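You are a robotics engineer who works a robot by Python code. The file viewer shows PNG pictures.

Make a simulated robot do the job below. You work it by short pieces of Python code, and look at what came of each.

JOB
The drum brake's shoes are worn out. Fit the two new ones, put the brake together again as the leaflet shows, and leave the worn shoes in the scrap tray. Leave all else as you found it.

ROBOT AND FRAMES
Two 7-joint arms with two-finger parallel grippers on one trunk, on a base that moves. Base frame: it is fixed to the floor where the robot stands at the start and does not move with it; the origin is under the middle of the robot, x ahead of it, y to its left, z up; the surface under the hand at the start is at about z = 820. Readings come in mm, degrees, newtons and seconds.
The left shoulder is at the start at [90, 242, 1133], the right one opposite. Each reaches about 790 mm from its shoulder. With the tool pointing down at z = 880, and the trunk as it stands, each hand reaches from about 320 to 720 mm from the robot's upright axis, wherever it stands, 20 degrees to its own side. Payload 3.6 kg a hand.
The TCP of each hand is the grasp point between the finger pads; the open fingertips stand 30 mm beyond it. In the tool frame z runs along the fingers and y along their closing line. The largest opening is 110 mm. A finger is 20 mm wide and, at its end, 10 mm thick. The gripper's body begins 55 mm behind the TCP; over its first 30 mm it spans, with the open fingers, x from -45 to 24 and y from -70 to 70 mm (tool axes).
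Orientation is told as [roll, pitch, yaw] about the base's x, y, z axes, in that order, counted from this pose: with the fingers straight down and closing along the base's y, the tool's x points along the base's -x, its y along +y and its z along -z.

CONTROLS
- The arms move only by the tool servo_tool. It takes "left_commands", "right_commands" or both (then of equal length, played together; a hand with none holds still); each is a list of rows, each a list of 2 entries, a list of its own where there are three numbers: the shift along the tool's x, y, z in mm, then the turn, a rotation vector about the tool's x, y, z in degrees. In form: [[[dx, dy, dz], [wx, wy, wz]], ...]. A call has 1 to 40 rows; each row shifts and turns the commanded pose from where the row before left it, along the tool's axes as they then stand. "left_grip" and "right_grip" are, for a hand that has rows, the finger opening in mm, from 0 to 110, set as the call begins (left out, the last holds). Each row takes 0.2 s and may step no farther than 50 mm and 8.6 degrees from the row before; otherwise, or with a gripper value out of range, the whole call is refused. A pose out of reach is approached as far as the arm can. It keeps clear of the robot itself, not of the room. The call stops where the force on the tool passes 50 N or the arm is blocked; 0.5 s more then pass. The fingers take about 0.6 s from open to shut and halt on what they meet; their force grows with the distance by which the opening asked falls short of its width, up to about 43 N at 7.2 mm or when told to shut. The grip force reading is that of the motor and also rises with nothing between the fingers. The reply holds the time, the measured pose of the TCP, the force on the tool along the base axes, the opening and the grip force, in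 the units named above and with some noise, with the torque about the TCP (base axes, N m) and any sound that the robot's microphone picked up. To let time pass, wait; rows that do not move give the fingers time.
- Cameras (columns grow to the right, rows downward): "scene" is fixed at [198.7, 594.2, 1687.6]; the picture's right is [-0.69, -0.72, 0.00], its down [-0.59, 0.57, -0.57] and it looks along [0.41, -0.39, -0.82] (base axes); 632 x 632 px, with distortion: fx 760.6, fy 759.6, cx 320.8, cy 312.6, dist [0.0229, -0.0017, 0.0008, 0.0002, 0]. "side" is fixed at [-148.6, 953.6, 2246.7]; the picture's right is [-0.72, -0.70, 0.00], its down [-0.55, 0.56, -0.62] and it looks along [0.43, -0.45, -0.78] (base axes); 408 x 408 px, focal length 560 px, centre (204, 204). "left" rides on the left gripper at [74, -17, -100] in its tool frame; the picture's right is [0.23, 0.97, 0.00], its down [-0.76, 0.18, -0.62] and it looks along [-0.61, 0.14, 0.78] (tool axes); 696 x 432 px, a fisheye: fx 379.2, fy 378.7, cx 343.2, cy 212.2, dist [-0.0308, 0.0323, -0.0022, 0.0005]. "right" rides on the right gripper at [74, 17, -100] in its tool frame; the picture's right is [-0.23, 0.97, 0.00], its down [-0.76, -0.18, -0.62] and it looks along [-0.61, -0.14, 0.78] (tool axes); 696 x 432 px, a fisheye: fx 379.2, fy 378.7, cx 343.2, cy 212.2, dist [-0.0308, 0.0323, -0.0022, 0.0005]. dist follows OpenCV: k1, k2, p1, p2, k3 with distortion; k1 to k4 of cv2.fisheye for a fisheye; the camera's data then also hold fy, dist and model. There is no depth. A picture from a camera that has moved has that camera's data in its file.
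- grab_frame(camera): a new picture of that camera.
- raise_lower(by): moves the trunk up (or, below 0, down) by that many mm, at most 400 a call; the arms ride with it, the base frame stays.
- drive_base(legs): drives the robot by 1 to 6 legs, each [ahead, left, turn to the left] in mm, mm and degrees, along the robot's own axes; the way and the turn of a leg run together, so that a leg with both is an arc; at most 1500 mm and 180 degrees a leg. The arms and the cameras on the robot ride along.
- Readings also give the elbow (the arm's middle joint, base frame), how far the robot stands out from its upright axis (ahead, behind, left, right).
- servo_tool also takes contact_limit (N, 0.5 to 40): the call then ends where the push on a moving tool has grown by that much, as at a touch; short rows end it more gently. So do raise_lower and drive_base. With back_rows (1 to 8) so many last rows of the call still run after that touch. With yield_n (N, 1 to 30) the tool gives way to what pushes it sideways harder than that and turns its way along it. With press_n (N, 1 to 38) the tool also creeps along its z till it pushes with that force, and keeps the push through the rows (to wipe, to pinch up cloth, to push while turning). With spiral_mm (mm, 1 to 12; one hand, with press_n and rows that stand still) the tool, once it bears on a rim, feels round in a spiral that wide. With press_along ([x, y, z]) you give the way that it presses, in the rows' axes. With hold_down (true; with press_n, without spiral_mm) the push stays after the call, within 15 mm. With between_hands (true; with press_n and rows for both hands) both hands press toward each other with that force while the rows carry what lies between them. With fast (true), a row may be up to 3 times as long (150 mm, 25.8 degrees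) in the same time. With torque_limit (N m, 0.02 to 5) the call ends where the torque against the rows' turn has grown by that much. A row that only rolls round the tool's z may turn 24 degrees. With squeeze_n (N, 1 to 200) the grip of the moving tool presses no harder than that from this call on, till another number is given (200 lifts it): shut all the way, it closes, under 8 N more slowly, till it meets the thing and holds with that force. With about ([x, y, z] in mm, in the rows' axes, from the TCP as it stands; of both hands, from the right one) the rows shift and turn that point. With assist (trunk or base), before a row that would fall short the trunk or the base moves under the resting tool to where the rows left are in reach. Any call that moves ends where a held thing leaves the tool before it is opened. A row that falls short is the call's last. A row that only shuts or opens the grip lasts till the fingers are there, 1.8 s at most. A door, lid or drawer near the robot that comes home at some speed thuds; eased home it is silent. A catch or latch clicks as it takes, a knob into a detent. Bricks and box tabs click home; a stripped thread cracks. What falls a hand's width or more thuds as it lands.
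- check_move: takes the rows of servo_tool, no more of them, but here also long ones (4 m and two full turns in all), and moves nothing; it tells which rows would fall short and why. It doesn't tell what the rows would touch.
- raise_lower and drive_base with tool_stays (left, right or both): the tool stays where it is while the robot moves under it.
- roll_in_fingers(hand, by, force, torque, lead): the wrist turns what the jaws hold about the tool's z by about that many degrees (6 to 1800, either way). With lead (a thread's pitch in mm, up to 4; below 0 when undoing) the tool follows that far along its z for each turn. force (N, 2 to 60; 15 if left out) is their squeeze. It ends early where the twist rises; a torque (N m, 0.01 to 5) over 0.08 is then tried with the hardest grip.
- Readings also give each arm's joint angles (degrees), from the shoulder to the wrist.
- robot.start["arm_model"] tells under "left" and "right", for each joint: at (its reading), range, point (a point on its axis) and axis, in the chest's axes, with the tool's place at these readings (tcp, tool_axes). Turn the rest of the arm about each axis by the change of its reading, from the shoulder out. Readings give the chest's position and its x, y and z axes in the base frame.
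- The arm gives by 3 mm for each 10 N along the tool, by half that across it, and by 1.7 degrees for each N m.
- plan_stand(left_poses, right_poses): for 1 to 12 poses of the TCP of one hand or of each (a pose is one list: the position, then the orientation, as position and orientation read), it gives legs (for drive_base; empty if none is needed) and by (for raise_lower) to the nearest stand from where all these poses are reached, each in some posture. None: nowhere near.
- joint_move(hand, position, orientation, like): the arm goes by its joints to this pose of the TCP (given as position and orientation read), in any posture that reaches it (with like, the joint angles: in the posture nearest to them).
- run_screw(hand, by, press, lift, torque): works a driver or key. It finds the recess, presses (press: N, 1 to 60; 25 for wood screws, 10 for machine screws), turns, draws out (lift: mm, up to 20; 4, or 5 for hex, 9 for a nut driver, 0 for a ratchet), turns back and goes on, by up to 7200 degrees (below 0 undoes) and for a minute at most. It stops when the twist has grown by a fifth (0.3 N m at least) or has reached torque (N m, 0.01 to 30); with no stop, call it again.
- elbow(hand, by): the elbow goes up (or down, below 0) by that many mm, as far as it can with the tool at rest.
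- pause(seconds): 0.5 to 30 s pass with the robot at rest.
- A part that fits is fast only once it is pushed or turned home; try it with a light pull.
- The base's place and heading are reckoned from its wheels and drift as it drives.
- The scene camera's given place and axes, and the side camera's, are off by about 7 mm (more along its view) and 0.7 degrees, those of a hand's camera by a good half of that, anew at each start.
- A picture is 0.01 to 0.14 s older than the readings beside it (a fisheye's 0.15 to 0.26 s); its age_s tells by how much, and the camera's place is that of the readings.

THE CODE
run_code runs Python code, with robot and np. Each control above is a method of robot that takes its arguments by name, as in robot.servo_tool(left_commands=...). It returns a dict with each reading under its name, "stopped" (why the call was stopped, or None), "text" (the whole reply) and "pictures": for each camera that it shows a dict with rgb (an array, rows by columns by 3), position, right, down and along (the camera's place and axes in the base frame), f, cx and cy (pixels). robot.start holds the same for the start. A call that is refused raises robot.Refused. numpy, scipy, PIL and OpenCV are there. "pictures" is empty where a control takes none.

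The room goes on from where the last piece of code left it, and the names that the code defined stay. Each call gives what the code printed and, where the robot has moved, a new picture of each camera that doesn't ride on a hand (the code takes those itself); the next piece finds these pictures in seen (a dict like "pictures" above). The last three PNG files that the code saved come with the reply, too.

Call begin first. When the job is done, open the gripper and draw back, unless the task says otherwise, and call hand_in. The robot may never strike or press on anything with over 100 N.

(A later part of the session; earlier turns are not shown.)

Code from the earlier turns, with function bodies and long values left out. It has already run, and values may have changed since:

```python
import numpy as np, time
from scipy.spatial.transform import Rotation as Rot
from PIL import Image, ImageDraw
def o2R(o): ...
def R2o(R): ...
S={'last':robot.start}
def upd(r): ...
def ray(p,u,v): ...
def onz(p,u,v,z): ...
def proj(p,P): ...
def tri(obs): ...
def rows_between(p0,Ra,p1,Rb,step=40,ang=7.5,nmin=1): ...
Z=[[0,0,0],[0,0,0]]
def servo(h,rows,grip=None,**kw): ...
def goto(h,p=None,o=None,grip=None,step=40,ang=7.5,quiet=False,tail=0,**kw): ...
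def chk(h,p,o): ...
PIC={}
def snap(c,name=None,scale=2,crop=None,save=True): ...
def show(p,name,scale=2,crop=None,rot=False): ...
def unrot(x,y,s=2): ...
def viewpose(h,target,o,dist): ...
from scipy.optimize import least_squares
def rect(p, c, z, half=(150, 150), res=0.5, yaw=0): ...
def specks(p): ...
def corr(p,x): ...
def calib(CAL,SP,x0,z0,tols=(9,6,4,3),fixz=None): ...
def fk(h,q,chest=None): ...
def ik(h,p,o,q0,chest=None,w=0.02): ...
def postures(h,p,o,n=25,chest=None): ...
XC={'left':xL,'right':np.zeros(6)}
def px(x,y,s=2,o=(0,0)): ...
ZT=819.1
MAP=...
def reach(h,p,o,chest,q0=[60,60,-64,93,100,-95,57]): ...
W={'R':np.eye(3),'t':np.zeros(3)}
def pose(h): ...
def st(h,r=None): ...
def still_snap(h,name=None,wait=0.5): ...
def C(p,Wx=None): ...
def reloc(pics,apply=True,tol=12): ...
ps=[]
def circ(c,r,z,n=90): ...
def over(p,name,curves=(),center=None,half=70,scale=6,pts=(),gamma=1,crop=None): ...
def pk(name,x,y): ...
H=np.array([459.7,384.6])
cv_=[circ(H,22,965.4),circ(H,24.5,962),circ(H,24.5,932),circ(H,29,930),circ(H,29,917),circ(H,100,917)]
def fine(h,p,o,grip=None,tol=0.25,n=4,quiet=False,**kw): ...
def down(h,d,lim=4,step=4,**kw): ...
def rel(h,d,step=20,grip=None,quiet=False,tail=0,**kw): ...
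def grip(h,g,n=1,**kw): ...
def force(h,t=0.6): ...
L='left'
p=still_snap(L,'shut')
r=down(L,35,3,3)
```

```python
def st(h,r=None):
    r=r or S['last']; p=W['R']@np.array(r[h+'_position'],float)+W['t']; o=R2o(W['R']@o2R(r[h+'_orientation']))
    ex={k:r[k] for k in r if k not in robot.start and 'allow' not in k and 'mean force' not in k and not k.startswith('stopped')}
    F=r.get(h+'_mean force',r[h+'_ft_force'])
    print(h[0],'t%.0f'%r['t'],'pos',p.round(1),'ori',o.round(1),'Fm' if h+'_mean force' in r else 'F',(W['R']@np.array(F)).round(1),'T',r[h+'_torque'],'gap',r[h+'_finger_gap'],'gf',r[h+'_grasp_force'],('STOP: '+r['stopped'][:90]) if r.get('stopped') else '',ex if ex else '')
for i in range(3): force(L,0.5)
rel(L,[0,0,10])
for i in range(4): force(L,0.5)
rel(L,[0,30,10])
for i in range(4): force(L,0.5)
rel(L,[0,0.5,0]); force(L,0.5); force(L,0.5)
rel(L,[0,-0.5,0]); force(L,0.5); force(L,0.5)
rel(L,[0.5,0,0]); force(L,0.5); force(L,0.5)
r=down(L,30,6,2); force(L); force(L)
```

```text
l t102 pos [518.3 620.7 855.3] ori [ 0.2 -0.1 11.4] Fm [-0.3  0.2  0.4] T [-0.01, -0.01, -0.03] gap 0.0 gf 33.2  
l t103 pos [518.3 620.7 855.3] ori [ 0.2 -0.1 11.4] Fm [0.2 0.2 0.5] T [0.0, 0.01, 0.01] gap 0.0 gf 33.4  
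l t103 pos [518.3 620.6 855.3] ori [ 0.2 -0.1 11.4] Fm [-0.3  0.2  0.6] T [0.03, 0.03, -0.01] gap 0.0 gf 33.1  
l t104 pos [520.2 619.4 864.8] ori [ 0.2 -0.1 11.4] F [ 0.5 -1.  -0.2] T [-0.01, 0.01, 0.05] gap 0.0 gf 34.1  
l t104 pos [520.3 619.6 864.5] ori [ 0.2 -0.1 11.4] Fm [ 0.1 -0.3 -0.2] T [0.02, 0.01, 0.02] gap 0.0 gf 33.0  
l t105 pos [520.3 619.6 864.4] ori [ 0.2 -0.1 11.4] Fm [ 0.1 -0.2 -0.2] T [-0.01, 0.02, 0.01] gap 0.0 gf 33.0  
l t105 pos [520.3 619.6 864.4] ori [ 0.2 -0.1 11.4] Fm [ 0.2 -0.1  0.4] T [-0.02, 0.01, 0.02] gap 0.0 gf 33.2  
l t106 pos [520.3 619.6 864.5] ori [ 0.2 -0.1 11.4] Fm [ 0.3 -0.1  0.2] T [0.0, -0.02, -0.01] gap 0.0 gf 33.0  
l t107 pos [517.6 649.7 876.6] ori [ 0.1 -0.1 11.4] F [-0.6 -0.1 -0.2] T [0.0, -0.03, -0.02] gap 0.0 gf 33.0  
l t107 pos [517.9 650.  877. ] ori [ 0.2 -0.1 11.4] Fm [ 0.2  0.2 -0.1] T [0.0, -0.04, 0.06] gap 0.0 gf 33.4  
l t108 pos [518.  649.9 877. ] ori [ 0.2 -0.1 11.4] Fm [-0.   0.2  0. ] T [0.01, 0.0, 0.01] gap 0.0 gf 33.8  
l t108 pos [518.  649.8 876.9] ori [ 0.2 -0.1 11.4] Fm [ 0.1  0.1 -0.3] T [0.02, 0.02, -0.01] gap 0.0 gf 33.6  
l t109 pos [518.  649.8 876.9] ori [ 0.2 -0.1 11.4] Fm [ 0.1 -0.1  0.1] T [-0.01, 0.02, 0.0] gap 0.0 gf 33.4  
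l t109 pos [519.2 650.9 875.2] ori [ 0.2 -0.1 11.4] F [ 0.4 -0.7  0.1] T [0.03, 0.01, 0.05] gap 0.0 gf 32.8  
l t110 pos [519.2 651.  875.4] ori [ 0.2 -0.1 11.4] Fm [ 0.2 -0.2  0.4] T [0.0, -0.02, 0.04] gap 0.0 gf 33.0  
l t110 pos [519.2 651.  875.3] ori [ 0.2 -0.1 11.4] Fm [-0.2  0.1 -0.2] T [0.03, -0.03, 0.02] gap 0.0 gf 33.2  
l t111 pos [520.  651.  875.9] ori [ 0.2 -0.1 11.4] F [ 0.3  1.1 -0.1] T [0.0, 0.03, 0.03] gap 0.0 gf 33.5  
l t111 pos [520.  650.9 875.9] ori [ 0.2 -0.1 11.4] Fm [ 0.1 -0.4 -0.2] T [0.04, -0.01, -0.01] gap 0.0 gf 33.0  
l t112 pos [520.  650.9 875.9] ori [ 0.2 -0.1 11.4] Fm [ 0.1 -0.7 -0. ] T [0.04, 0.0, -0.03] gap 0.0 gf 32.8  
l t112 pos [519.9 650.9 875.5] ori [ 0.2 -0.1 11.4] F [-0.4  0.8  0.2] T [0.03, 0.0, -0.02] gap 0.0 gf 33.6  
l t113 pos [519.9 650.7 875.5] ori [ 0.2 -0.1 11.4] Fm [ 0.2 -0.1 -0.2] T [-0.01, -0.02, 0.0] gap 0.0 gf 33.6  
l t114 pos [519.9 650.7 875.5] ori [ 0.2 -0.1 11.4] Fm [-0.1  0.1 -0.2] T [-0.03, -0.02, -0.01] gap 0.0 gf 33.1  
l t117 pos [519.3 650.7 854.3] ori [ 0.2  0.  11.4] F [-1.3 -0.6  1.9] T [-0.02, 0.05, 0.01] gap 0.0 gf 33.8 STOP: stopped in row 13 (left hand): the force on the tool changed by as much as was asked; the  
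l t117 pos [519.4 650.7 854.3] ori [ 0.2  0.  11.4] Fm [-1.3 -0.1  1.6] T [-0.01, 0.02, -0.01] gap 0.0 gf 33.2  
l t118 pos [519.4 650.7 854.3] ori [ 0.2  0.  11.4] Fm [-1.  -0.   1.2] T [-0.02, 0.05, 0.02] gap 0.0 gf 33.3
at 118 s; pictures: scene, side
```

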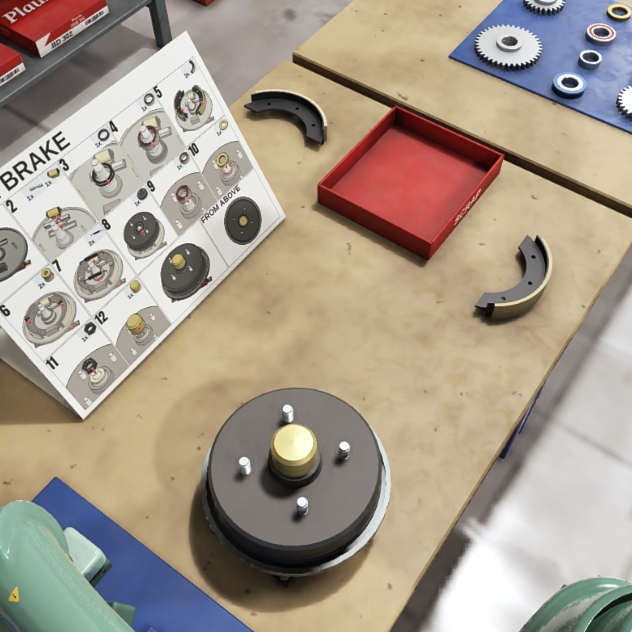

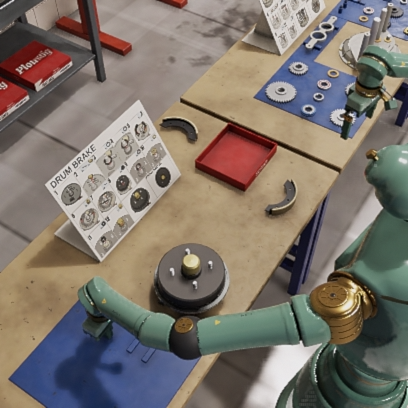

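```python
rel(L,[0,0,30]); 
for i in range(4): servo(L,[Z]); st(L)
for i in range(3): servo(L,[Z]*4); st(L)
print('small steps')
for i in range(5): rel(L,[0.2,0,0])
for i in range(4): rel(L,[0,0,-2])
print('contact mode')
for i in range(4): rel(L,[0,0,-2],contact_limit=10)
for i in range(4): rel(L,[0,0.3,0],contact_limit=10)
```

```text
l t119 pos [519.3 650.7 884.6] ori [ 0.2 -0.1 11.4] F [-0.3 -0.5 -0.9] T [0.0, -0.01, 0.0] gap 0.0 gf 33.0  
l t119 pos [519.1 650.7 884.6] ori [ 0.2 -0.1 11.4] Fm [0.6 0.2 0.3] T [0.04, -0.02, -0.03] gap 0.0 gf 33.8  
l t119 pos [519.2 650.7 884.5] ori [ 0.2 -0.1 11.4] Fm [0.1 0.2 0.4] T [-0.01, 0.01, -0.01] gap 0.0 gf 33.3  
l t120 pos [519.1 650.7 884.4] ori [ 0.2 -0.1 11.4] Fm [ 0.2 -0.2  0.5] T [0.03, -0.02, -0.05] gap 0.0 gf 33.0  
l t120 pos [519.1 650.7 884.4] ori [ 0.2 -0.1 11.4] Fm [ 0.3 -0.3 -0.1] T [0.01, 0.01, 0.01] gap 0.0 gf 33.5  
l t121 pos [519.1 650.7 884.4] ori [ 0.2 -0.1 11.4] Fm [ 0.1  0.  -0.1] T [0.01, -0.02, -0.01] gap 0.0 gf 32.7  
l t122 pos [519.1 650.7 884.4] ori [ 0.2 -0.1 11.4] Fm [ 0.1 -0.  -0. ] T [0.01, -0.02, 0.02] gap 0.0 gf 33.6  
l t122 pos [519.1 650.7 884.4] ori [ 0.2 -0.1 11.4] Fm [-0.1 -0.4  0.2] T [0.0, 0.0, 0.02] gap 0.0 gf 33.5  
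small steps
l t123 pos [519.5 650.8 884.8] ori [ 0.2 -0.1 11.4] F [0.3 0.2 0. ] T [0.0, 0.0, 0.0] gap 0.0 gf 33.2  
l t123 pos [521.  650.7 884.5] ori [ 0.2 -0.1 11.4] F [ 0.3  0.2 -0.5] T [0.02, 0.04, 0.0] gap 0.0 gf 33.6  
l t124 pos [521.  650.8 884.6] ori [ 0.2 -0.1 11.4] F [0.5 0.6 0.1] T [0.0, -0.01, -0.03] gap 0.0 gf 33.1  
l t124 pos [521.5 650.8 884. ] ori [ 0.2 -0.1 11.4] F [0.5 0.8 0.4] T [-0.01, 0.01, 0.0] gap 0.0 gf 33.4  
l t124 pos [521.5 650.8 884. ] ori [ 0.2 -0.1 11.4] F [ 0.2  0.5 -0.1] T [0.02, 0.01, -0.02] gap 0.0 gf 33.1  
l t125 pos [521.1 650.1 882.4] ori [ 0.2 -0.1 11.4] F [-0.  -0.3  0.3] T [0.01, 0.02, 0.04] gap 0.0 gf 33.2  
l t125 pos [521.6 650.9 878.7] ori [ 0.2 -0.1 11.4] F [0.  1.4 0.1] T [-0.01, -0.01, 0.02] gap 0.0 gf 33.4  
l t126 pos [521.5 651.2 878.4] ori [ 0.2 -0.1 11.4] F [-0.8  0.1  0.5] T [-0.01, -0.01, -0.01] gap 0.0 gf 33.2  
l t126 pos [521.  651.6 878.3] ori [ 0.2 -0.1 11.4] F [-0.5 -0.1  0.9] T [0.04, 0.01, 0.03] gap 0.0 gf 33.2  
contact mode
l t127 pos [521.7 651.3 875.6] ori [ 0.2 -0.1 11.4] F [0.2 0.5 0.4] T [0.01, 0.04, -0.04] gap 0.0 gf 33.2  
l t127 pos [522.  650.1 874.2] ori [ 0.2 -0.1 11.4] F [-0.5 -0.6 -0.2] T [0.01, 0.01, 0.01] gap 0.0 gf 33.2  
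l t128 pos [521.8 651.8 872.7] ori [ 0.2 -0.1 11.4] F [ 0.6 -1.   0.1] T [0.01, 0.04, 0.0] gap 0.0 gf 33.4  
l t129 pos [521.9 651.5 868.2] ori [ 0.2 -0.1 11.4] F [ 0.3 -0.   0.1] T [0.02, 0.0, 0.03] gap 0.0 gf 33.3  
l t129 pos [521.8 651.3 868.2] ori [ 0.2 -0.1 11.4] F [ 0.7  1.1 -0.2] T [0.0, 0.02, 0.02] gap 0.0 gf 33.7  
l t130 pos [522.2 652.7 869.2] ori [ 0.2 -0.1 11.4] F [ 0.9 -0.3 -0.6] T [0.0, 0.01, -0.04] gap 0.0 gf 33.1  
l t130 pos [520.2 651.  869.1] ori [ 0.2 -0.1 11.4] F [ 0.2 -0.  -1.1] T [0.0, 0.03, 0.0] gap 0.0 gf 32.9  
l t130 pos [520.2 651.2 869.1] ori [ 0.2 -0.1 11.4] F [-0.  -0.2  0.7] T [0.0, 0.01, -0.02] gap 0.0 gf 33.4
at 130 s; pictures: scene, side
```

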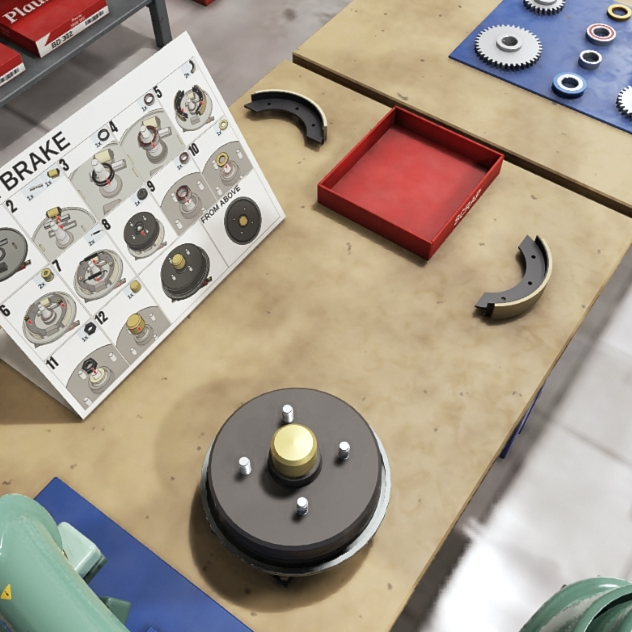

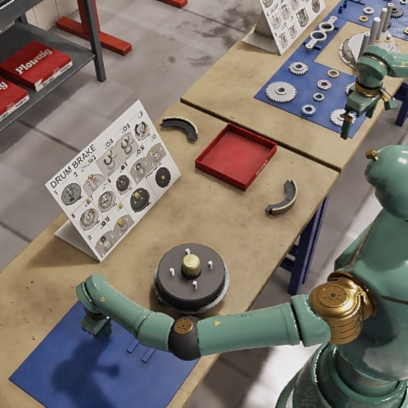

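```python
CMD={}
def resync(h): 
    p,R=pose(h); CMD[h]=dict(p=p.copy(),R=R.copy(),Pp=0.6,Pr=0.6)
def servo(h,rows,grip=None,learn=True,**kw):
    if h not in CMD: resync(h)
    c=CMD[h]; a={h+'_commands':rows}
    if grip is not None: a[h+'_grip']=grip
    F0=np.array(S['last'][h+'_ft_force'])
    r=upd(robot.servo_tool(**a,**kw))
    p=c['p'].copy(); R=c['R'].copy(); path=[(p.copy(),R.copy())]; ab=np.array(kw.get('about',[0,0,0]),float)
    for d,w in rows:
        q=p+R@ab+R@np.array(d,float); R=R@Rot.from_rotvec(np.radians(w)).as_matrix(); p=q-R@ab; path.append((p.copy(),R.copy()))
    pm,Rm=pose(h); moved=any(np.linalg.norm(d)>0 for d,w in rows); turned=any(np.linalg.norm(w)>0 for d,w in rows)
    special=any(k in kw for k in ('press_n','yield_n','spiral_mm'))
    if special or (r['stopped'] and turned): resync(h)
    elif r['stopped']:
        best=None
        for (a0,_),(a1,_) in zip(path[:-1],path[1:]):
            d=a1-a0; t=np.clip((pm-a0)@d/max(d@d,1e-9),0,1); x=a0+t*d
            if best is None or np.linalg.norm(x-pm)<np.linalg.norm(best-pm): best=x
        c['p']=best; c['Pp']=max(c['Pp'],0.2)
    else:
        c['p'],c['R']=p,R
        F=np.array(r[h+'_ft_force'])-S.get('F0'+h,np.zeros(3))
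        free=np.linalg.norm(F)<2.5
        if free and (np.linalg.norm(pm-p)>5 or np.degrees(Rot.from_matrix(R.T@Rm).magnitude())>2.5): print('!! resync, off by',pm-p); resync(h)
        elif free and learn:
            if moved or turned:
                c['Pp']+=0.01; k=c['Pp']/(c['Pp']+0.6); c['p']=p+k*(pm-p); c['Pp']*=1-k
            if turned:
                c['Pr']+=0.01; k=c['Pr']/(c['Pr']+0.6); c['R']=R@Rot.from_rotvec(k*Rot.from_matrix(R.T@Rm).as_rotvec()).as_matrix(); c['Pr']*=1-k
    return r
def cmd(h):
    if h not in CMD: resync(h)
    return CMD[h]['p'].copy(),CMD[h]['R'].copy()
def toR(o): return np.array(o) if np.shape(o)==(3,3) else o2R(o)
def goto(h,p=None,o=None,grip=None,step=40,ang=7.5,quiet=False,tail=0,**kw):
    p0,Ra=cmd(h)
    p1=p0 if p is None else np.array(p,float)
    Rb=Ra if o is None else toR(o)
    if np.degrees(Rot.from_matrix(Ra.T@Rb).magnitude())<0.05: Rb=Ra
    rows=rows_between(p0,Ra,p1,Rb,step,ang)
    if Rb is Ra: rows=[[d,[0,0,0]] for d,w in rows]
    rows+=[Z]*tail
    while rows:
        r=servo(h,rows[:40],grip,**kw); rows=rows[40:]
        if r['stopped']: break
    if not quiet or r['stopped']: st(h,r)
    return r
def rel(h,d,step=20,grip=None,quiet=False,tail=0,**kw):
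    return goto(h,cmd(h)[0]+np.array(d,float),None,grip,step,quiet=quiet,tail=tail,**kw)
def down(h,d,lim=4,step=4,**kw): return rel(h,[0,0,-d],step,contact_limit=lim,**kw)
def fine(h,p,o=None,grip=None,tol=0.4,ztol=0.8,atol=0.3,n=14,quiet=False,**kw):
    p=np.array(p,float); Rb=cmd(h)[1] if o is None else toR(o)
    r=goto(h,p,None if o is None else Rb,grip,quiet=True,tail=1,**kw)
    if r['stopped']: return r
    if o is not None:
        for i in range(8):
            if np.degrees(Rot.from_matrix(pose(h)[1].T@Rb).magnitude())<atol: break
            r=goto(h,p,Rb@Rot.from_rotvec([0,0,np.radians(0.12*(-1)**i)]).as_matrix(),quiet=True,tail=1)
    for i in range(n):
        e=pose(h)[0]-p
        if np.hypot(*e[:2])<tol and abs(e[2])<ztol: break
        r=goto(h,p+[0,0,0.25*(-1)**i],None,quiet=True,tail=1)
        if r['stopped']: break
    if not quiet: print('tries',i,end=' '); st(h)
    return r
resync(L)
goto(L,[520,620,1030],[0,0,11],grip=75)
goto(L,[*H,1030],[0,0,11])
fine(L,[*H,1003],[0,0,11])
p=still_snap(L,'cap0')
def fing(p,gap=None,dz=30):
    g=(p['gap'] if gap is None else gap)/2; out=[]
    for s in (-1,1):
        for a,b in [((-10,g,dz),(10,g,dz)),((10,g,dz),(10,g,-10)),((-10,g,dz),(-10,g,-10)),((10,g,dz),(10,g+10,dz))]:
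            out+=list(np.linspace(a,b,12)*[1,s,1])
    return p['tcp']+np.array(out)@p['R'].T
over(p,'a',[circ(H,19.8,966),circ(H,23.7,962),circ(H,23.7,932),fing(p)],[*H,960],half=110,scale=4)
```

```text
l t132 pos [ 520.3  621.8 1030.7] ori [-0.3  0.4 10.9] F [ 0.5 -0.3 -0.2] T [0.01, -0.01, 0.02] gap 75.5 gf 0.1  
l t134 pos [ 458.7  386.5 1028.9] ori [ 0.  0. 11.] F [0.1 0.6 0. ] T [0.0, 0.0, 0.01] gap 75.5 gf 0.0  
tries 1 l t136 pos [ 460.   384.6 1002.6] ori [ 0.   0.1 11. ] F [ 0.7 -0.4  0.6] T [0.01, -0.01, -0.01] gap 75.5 gf 0.0
at 136 s; pictures: scene, side, a.png
```

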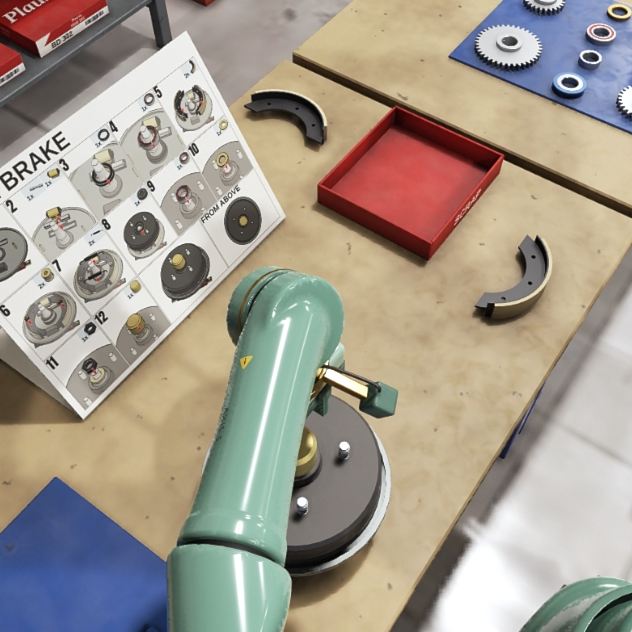

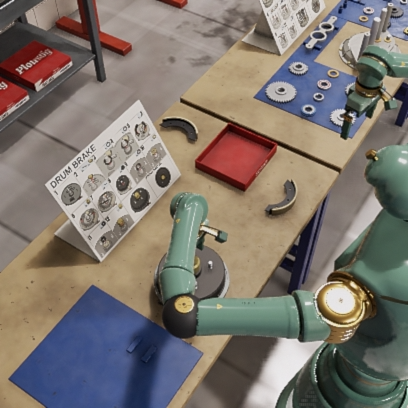

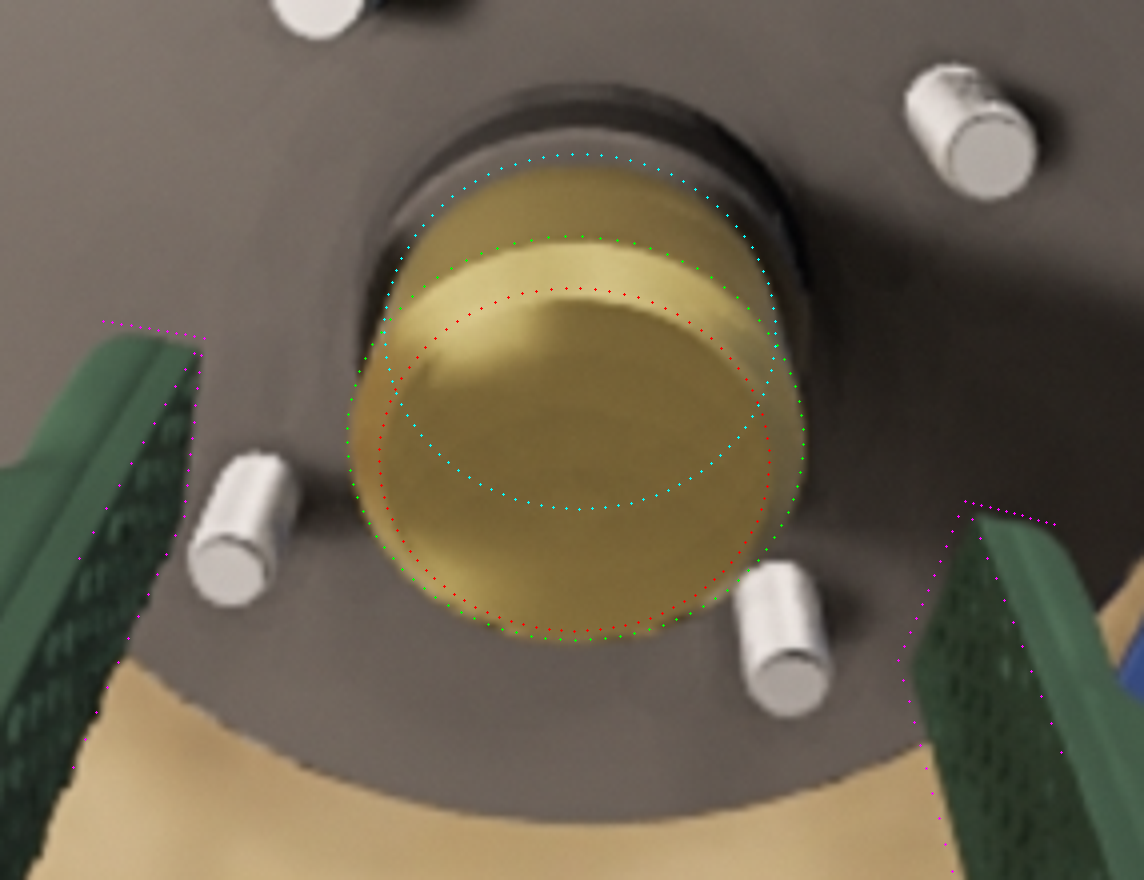

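```python
goto(L,[*H,970],None,grip=64,step=10,contact_limit=6)
fine(L,[*H,968],tol=0.3)
force(L)
grip(L,0,n=5); force(L)
```

```text
l t138 pos [463.1 384.2 970. ] ori [ 0.   0.1 11. ] F [-0.  -0.1  0.9] T [0.01, -0.03, 0.01] gap 64.3 gf 0.1  
tries 13 l t147 pos [460.2 383.8 967.4] ori [ 0.   0.1 11. ] F [ 0.2 -0.8  0.8] T [0.01, 0.01, -0.01] gap 64.3 gf 0.2  
l t148 pos [460.2 383.8 967.5] ori [ 0.   0.1 11. ] Fm [ 0.1  0.1 -0.1] T [0.04, -0.03, 0.01] gap 64.3 gf 0.0  
l t149 pos [460.9 384.3 967.7] ori [ 0.1  0.  11. ] Fm [ 0.5  1.6 -0. ] T [0.01, -0.04, -0.01] gap 46.8 gf 42.7  
l t150 pos [460.8 384.3 967.7] ori [ 0.1  0.  11. ] Fm [ 0.4  2.5 -0.3] T [0.02, -0.02, -0.01] gap 46.8 gf 42.5
at 150 s; pictures: scene, side
```

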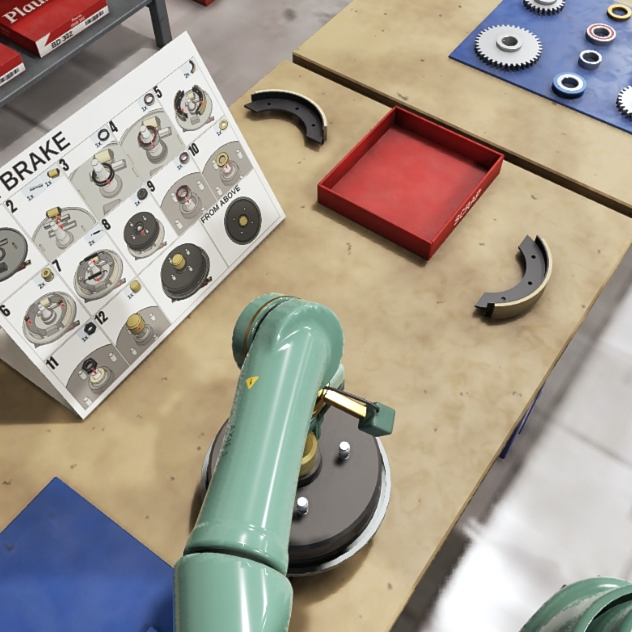

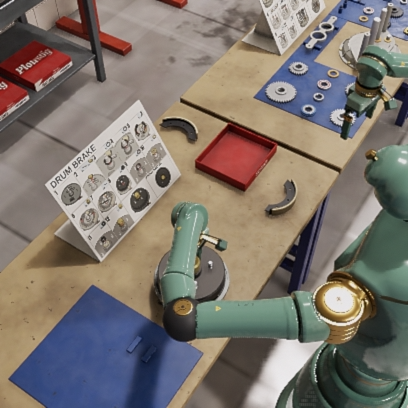

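```python
p=still_snap(L,'cap1'); GR={'cap':pose(L)}
for i in range(8):
    r=rel(L,[0,0,2],step=1,tail=1)
    if r['stopped']: break
p=still_snap(L,'cap2'); show(PIC['cap1'],'a',3,crop=(180,0,520,280)); show(p,'b',3,crop=(180,0,520,280))
```

```text
l t151 pos [460.9 384.3 967.7] ori [ 0.  0. 11.] F [ 0.7  2.4 -4.9] T [0.01, -0.08, 0.02] gap 46.8 gf 43.0  
l t152 pos [460.4 384.7 971.9] ori [ 0.   0.  10.9] F [ 0.4  1.  -1. ] T [0.04, -0.03, -0.02] gap 46.8 gf 43.0  {'heard': 'pop'}
l t152 pos [459.9 384.4 973.9] ori [ 0.   0.1 11. ] F [ 0.3  0.2 -0.3] T [0.01, 0.02, 0.0] gap 46.8 gf 43.5  
l t153 pos [460.6 383.5 975.5] ori [-0.   0.1 10.9] F [-0.3  0.7 -0.1] T [0.01, 0.0, 0.0] gap 46.8 gf 43.2  
l t154 pos [461.  384.7 978.9] ori [ 0.   0.1 11. ] F [-0.9 -0.4 -0.4] T [0.0, -0.03, 0.02] gap 46.8 gf 42.6  
l t154 pos [461.3 383.8 979.6] ori [ 0.  0. 11.] F [-0.2 -0.1 -1.4] T [0.0, -0.01, 0.0] gap 46.8 gf 42.6  
l t155 pos [460.5 382.7 982. ] ori [ 0.   0.  10.9] F [-0.3  0.4 -0.3] T [0.02, -0.04, 0.03] gap 46.8 gf 43.4  
l t156 pos [459.1 384.  984. ] ori [-0.   0.1 10.9] F [ 0.   0.1 -1.2] T [0.0, 0.0, 0.01] gap 46.8 gf 42.5
at 156 s; pictures: scene, side, a.png, b.png
```

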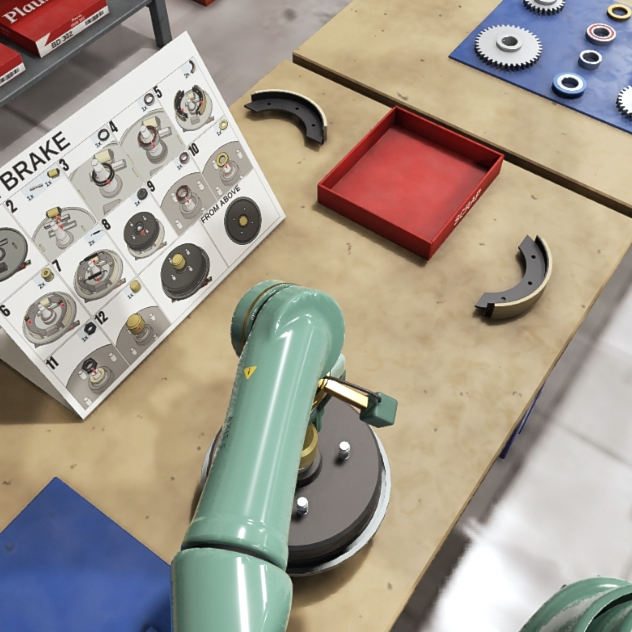

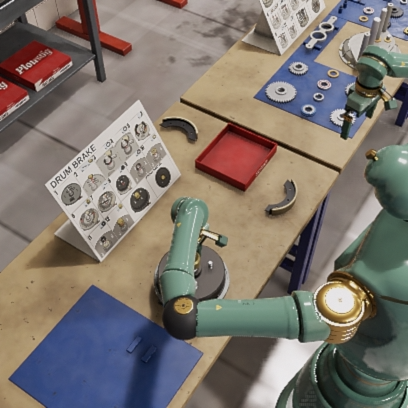

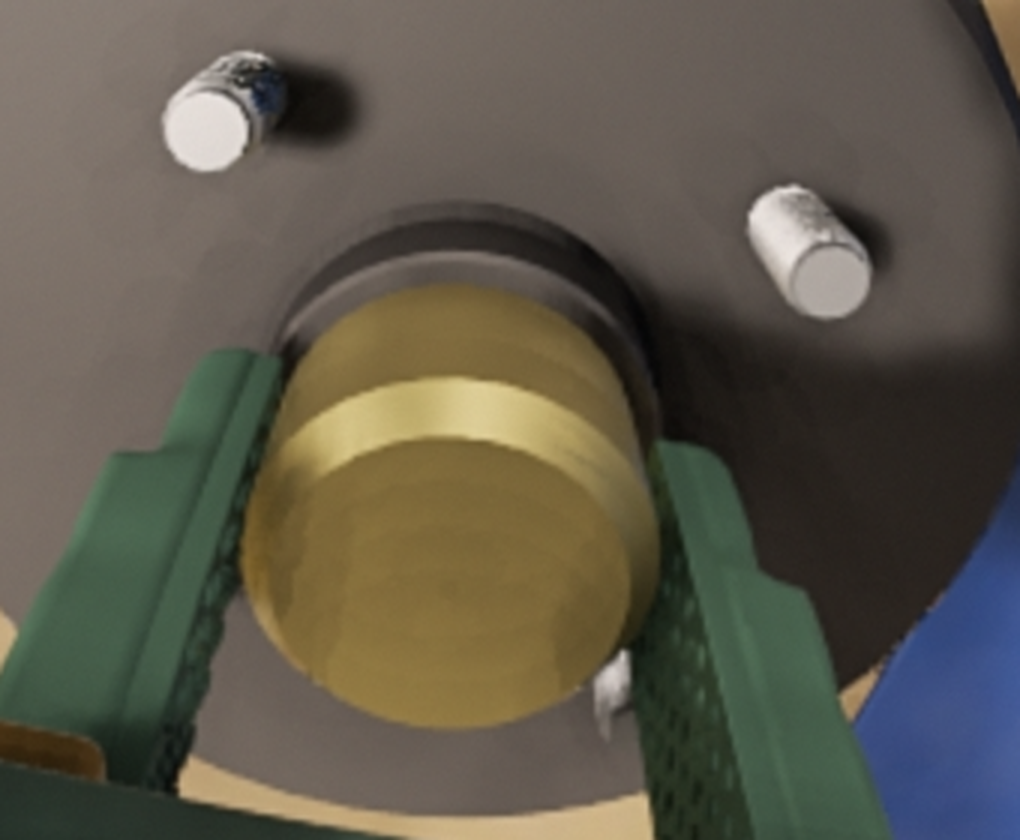

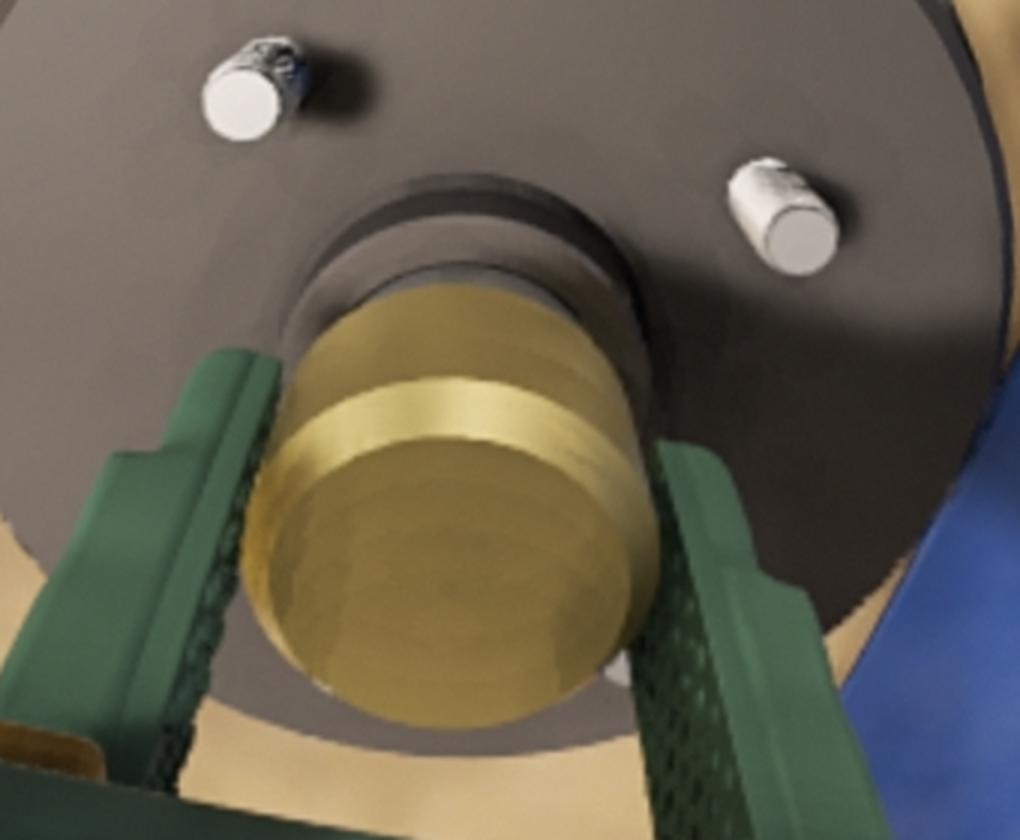

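```python
rel(L,[0,0,45],step=10)
goto(L,[350,770,1030],[0,0,11],step=30)
goto(L,[350,770,880],step=30)
r=down(L,30,3,3); force(L)
p=still_snap(L,'x'); show(p,'a',2)
```

```text
l t158 pos [ 460.7  383.  1029. ] ori [ 0.   0.1 11. ] F [-0.  -0.6 -0.5] T [0.03, 0.0, -0.02] gap 46.8 gf 42.8  
l t161 pos [ 348.9  770.2 1031.5] ori [ 0.   0.  10.9] F [-0.5  0.7 -0.1] T [0.01, -0.02, 0.02] gap 46.8 gf 42.8  
l t163 pos [350.9 772.7 879.7] ori [ 0.   0.  10.9] F [ 1.1  0.2 -0.4] T [-0.04, 0.02, 0.02] gap 46.8 gf 42.7  
l t165 pos [349.4 770.8 858.3] ori [ 0.  0. 11.] F [0.4 0.8 1.7] T [-0.07, 0.0, 0.01] gap 46.8 gf 42.6 STOP: stopped in row 9 (left hand): the force on the tool changed by as much as was asked; the c 
l t166 pos [348.4 771.  859.3] ori [-0.   0.1 10.9] Fm [0.3 0.7 1.8] T [-0.02, 0.04, -0.01] gap 46.8 gf 42.9
at 166 s; pictures: scene, side, a.png
```

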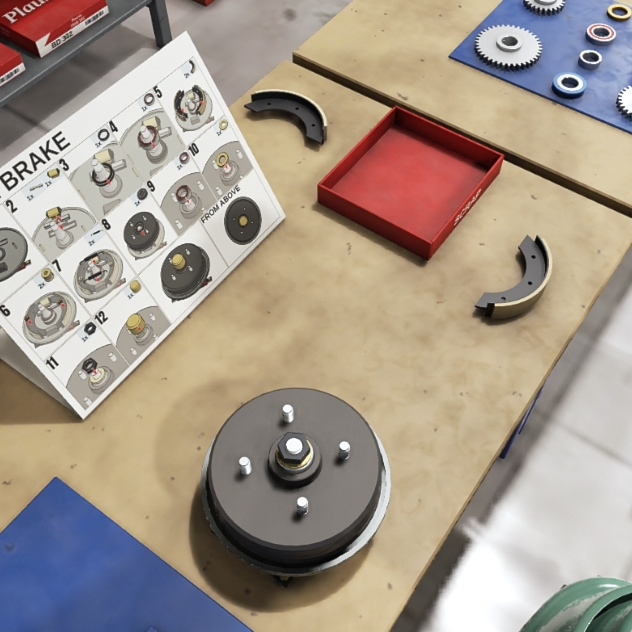

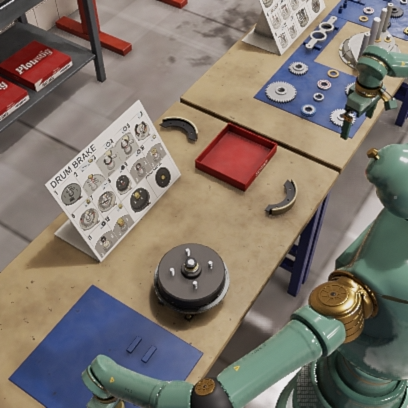

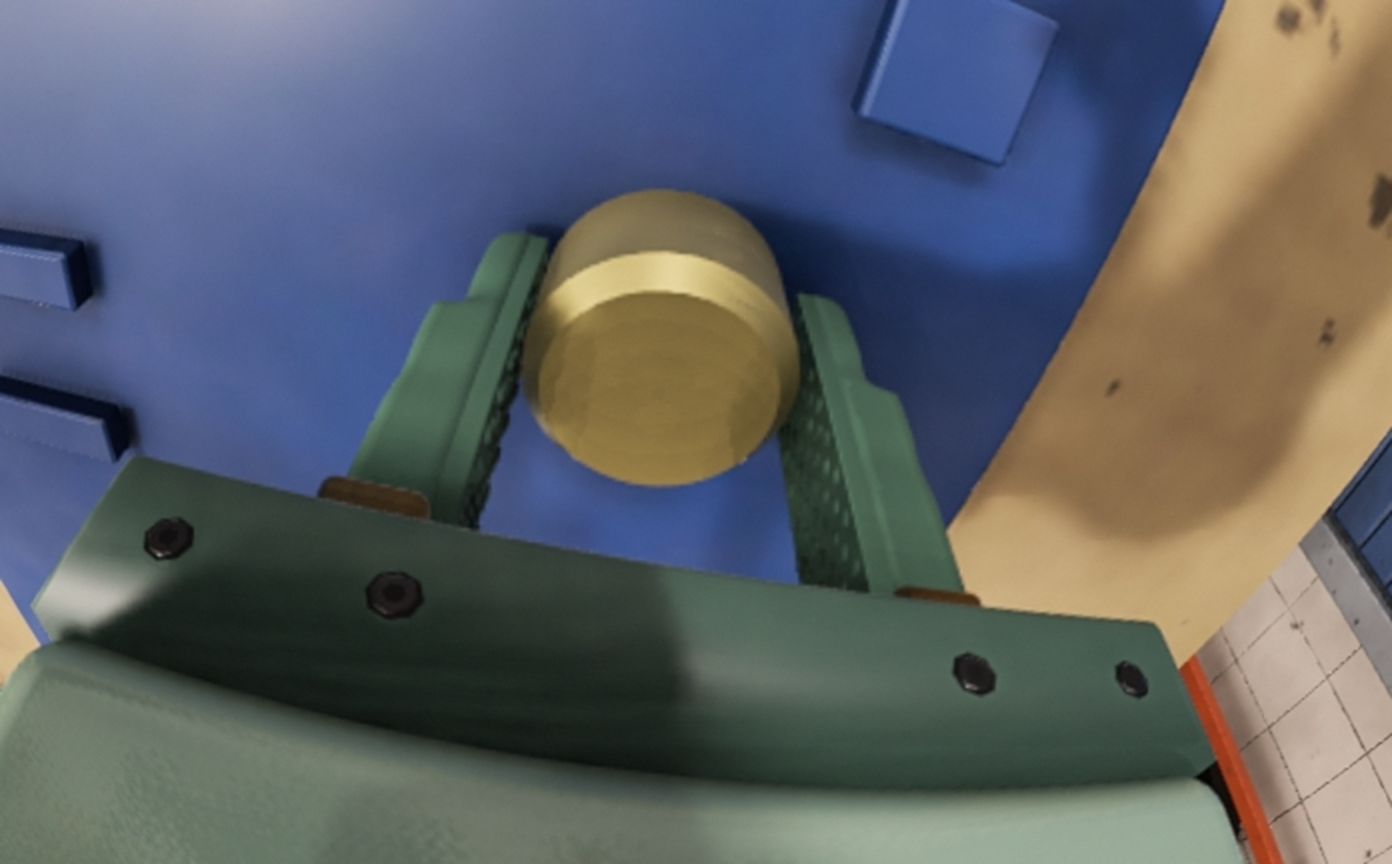

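```python
PUT={'cap':pose(L)}
grip(L,66,n=3); rel(L,[0,0,50],step=15,quiet=True); p=still_snap(L,'capmat')
goto(L,[350,770,1030],quiet=True)
goto(L,[*H,1030],[0,0,11],grip=90,quiet=True)
goto(L,[*H,1003],[0,0,11]); still_snap(L,'n0')
goto(L,[H[0]+25,H[1]-3,1010],[0,24,11]); still_snap(L,'n1')
goto(L,[H[0],H[1],1020],[0,0,-40],quiet=True)
goto(L,[H[0],H[1]-20,1003],[0,-30,-70]); still_snap(L,'n2')
for k,n in zip('abc',['n0','n1','n2']): over(PIC[n],k,[circ(H,27.5,932.4)],[*H,945],half=70,scale=6,gamma=0.7)
```

```text
l t167 pos [348.6 771.1 858.8] ori [-0.   0.1 10.9] Fm [-0.   0.3  0.6] T [0.03, -0.01, -0.02] gap 65.8 gf 0.0  
l t173 pos [ 458.6  383.6 1002.8] ori [-0.   0.1 10.9] F [-0.1 -0.4  0. ] T [-0.03, 0.0, 0.0] gap 90.1 gf 0.1  
l t175 pos [ 483.4  380.8 1009.4] ori [-0.1 24.2 10.9] F [0.5 0.4 0.3] T [0.01, -0.03, -0.01] gap 90.1 gf 0.0  
l t179 pos [ 457.6  365.5 1002.4] ori [  0.5 -30.  -70.1] F [0.2 1.4 0.6] T [-0.03, 0.02, 0.0] gap 90.1 gf 0.0
at 180 s; pictures: scene, side, a.png, b.png, c.png
```

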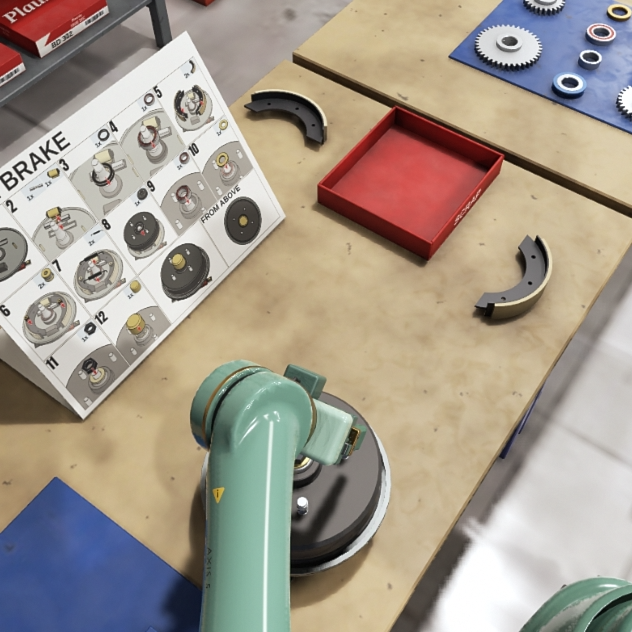

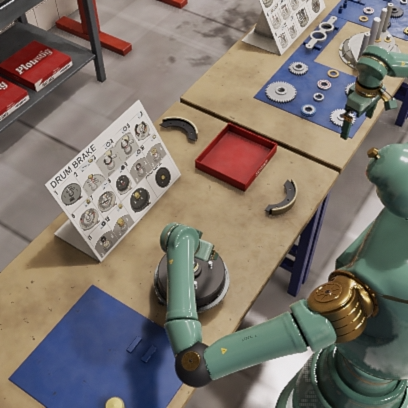

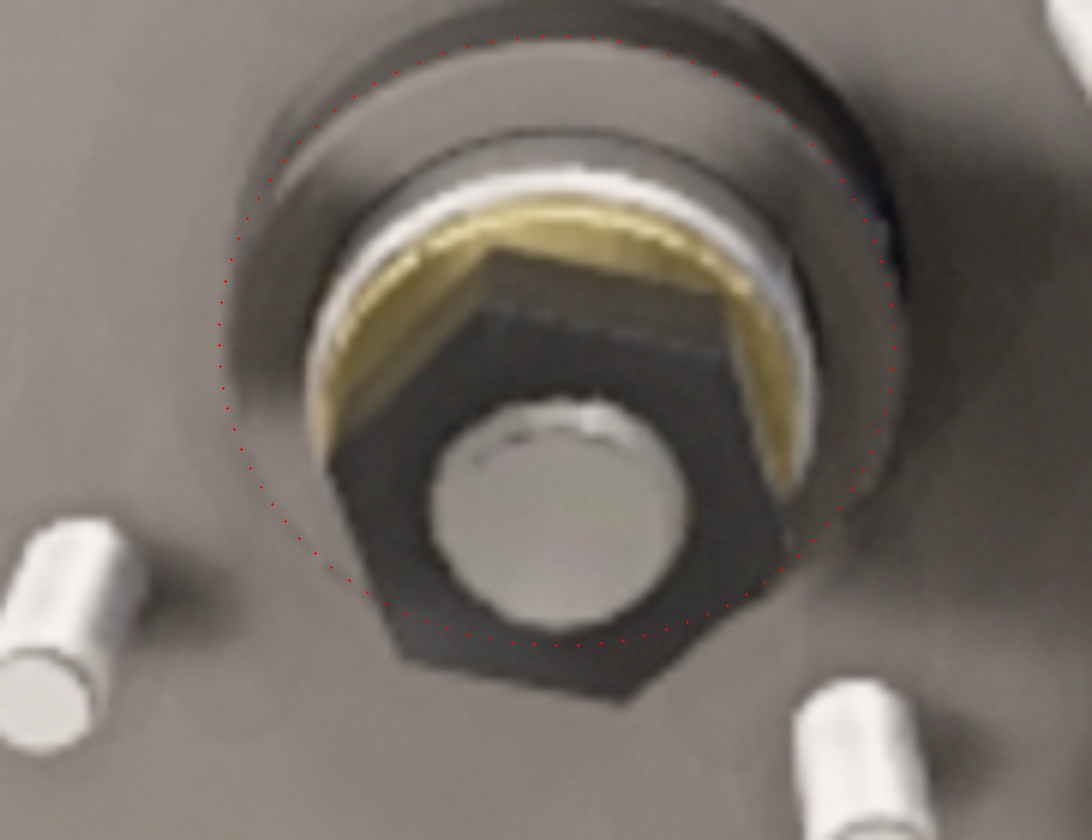

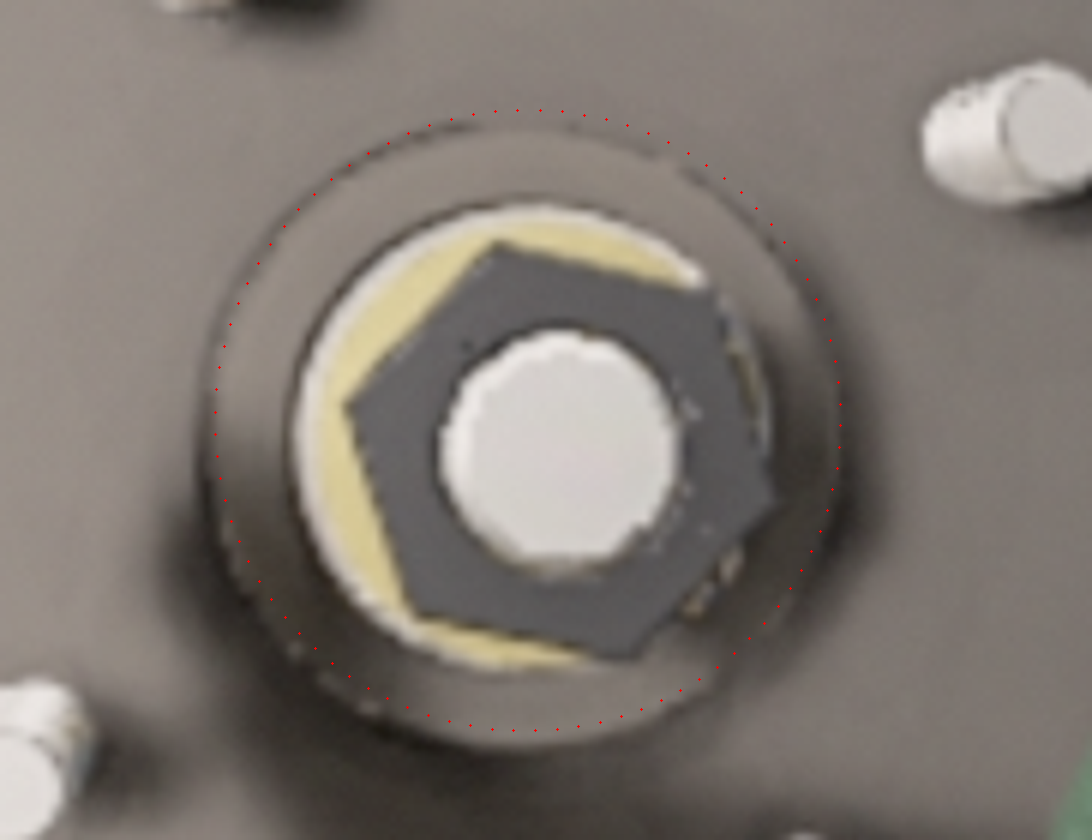

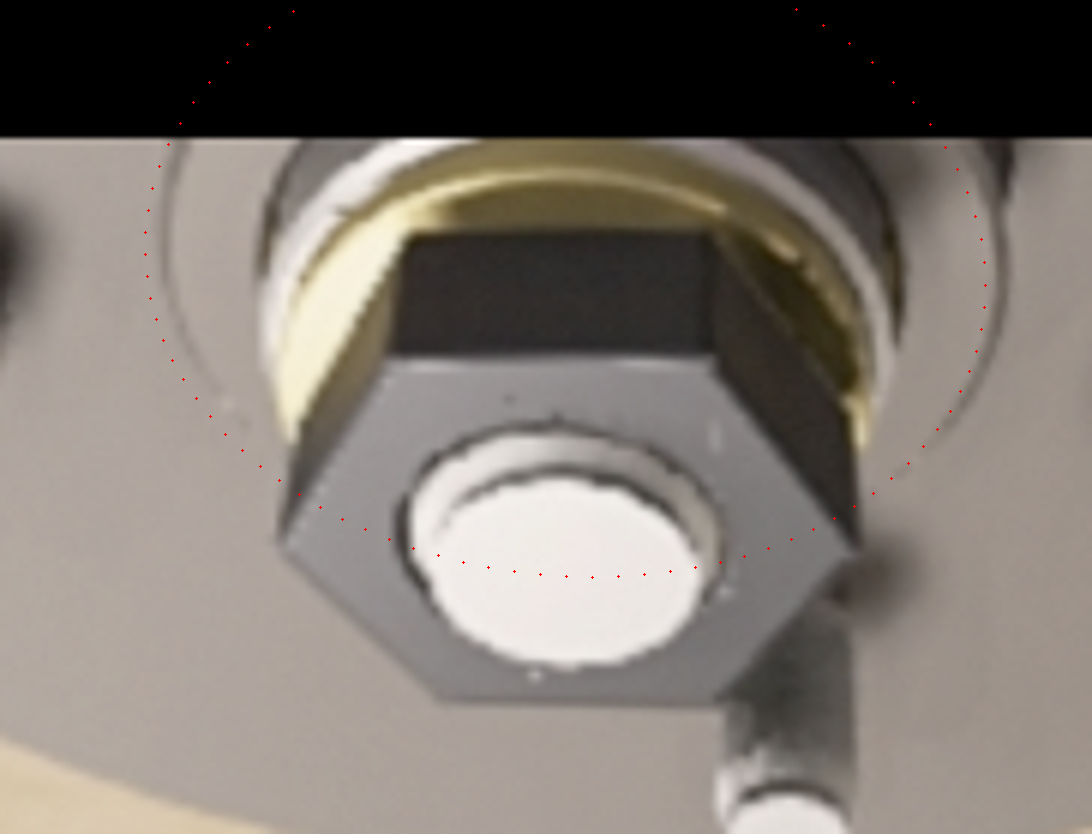

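```python
A=[(490,312),(732,354),(797,562),(627,706),(404,657),(329,458)]
Bb=[(496,242),(716,294),(778,505),(635,658),(414,612),(342,403)]
Cc=[(388,358),(712,355),(858,550),(716,705),(442,700),(279,543)]
OB={n:[pk(k,*xy)[1:] for xy in pts] for n,k,pts in (('n0','a',A),('n1','b',Bb),('n2','c',Cc))}
for n in OB:
    X=np.array([onz(C(PIC[n]),*uv,953) for uv in OB[n]]); c=X.mean(0)
    print(n,c,np.degrees(np.arctan2(X[:,1]-c[1],X[:,0]-c[0])).round(0),np.hypot(*(X-c)[:,:2].T))
```

```text
n0 [462.43 386.87 953.  ] [-138.  162.  101.   40.  -20.  -81.] [16.97 17.75 18.   17.79 17.64 17.74]
n1 [461.21 385.67 953.  ] [-138.  160.  100.   43.  -20.  -79.] [17.41 17.35 17.54 17.38 17.26 17.79]
n2 [462.41 382.88 953.  ] [ 161.  100.   40.  -19.  -80. -140.] [17.61 17.79 17.66 17.65 17.7  17.62]
at 180 s; pictures: none, as the robot has not moved
```

```python
OB['n2']=[OB['n2'][i] for i in (5,0,1,2,3,4)]
for j in range(6): print(tri([(C(PIC[n]),*OB[n][j]) for n in OB]))
# look at finger edges for several gaps
over(PIC['n1'],'a',[fing(PIC['n1'])],crop=(150,60,290,200),scale=7,gamma=0.7)
over(PIC['n1'],'b',[fing(PIC['n1'])],crop=(390,110,530,250),scale=7,gamma=0.7)
over(PIC['shut'],'c',[fing(PIC['shut'])],crop=(270,90,410,230),scale=7,gamma=0.5)
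```

```text
(array([448.19, 374.46, 956.18]), [0.7, 0.6, 0.5])
(array([444.68, 391.27, 956.16]), [0.5, 0.6, 0.3])
(array([457.75, 402.76, 956.2 ]), [0.8, 0.7, 0.3])
(array([473.61, 396.98, 956.75]), [0.4, 0.3, 0.3])
(array([477.07, 379.93, 956.1 ]), [0.5, 0.4, 0.2])
(array([464.02, 368.51, 955.81]), [0.6, 0.6, 0.4])
at 180 s; pictures: a.png, b.png, c.png
```

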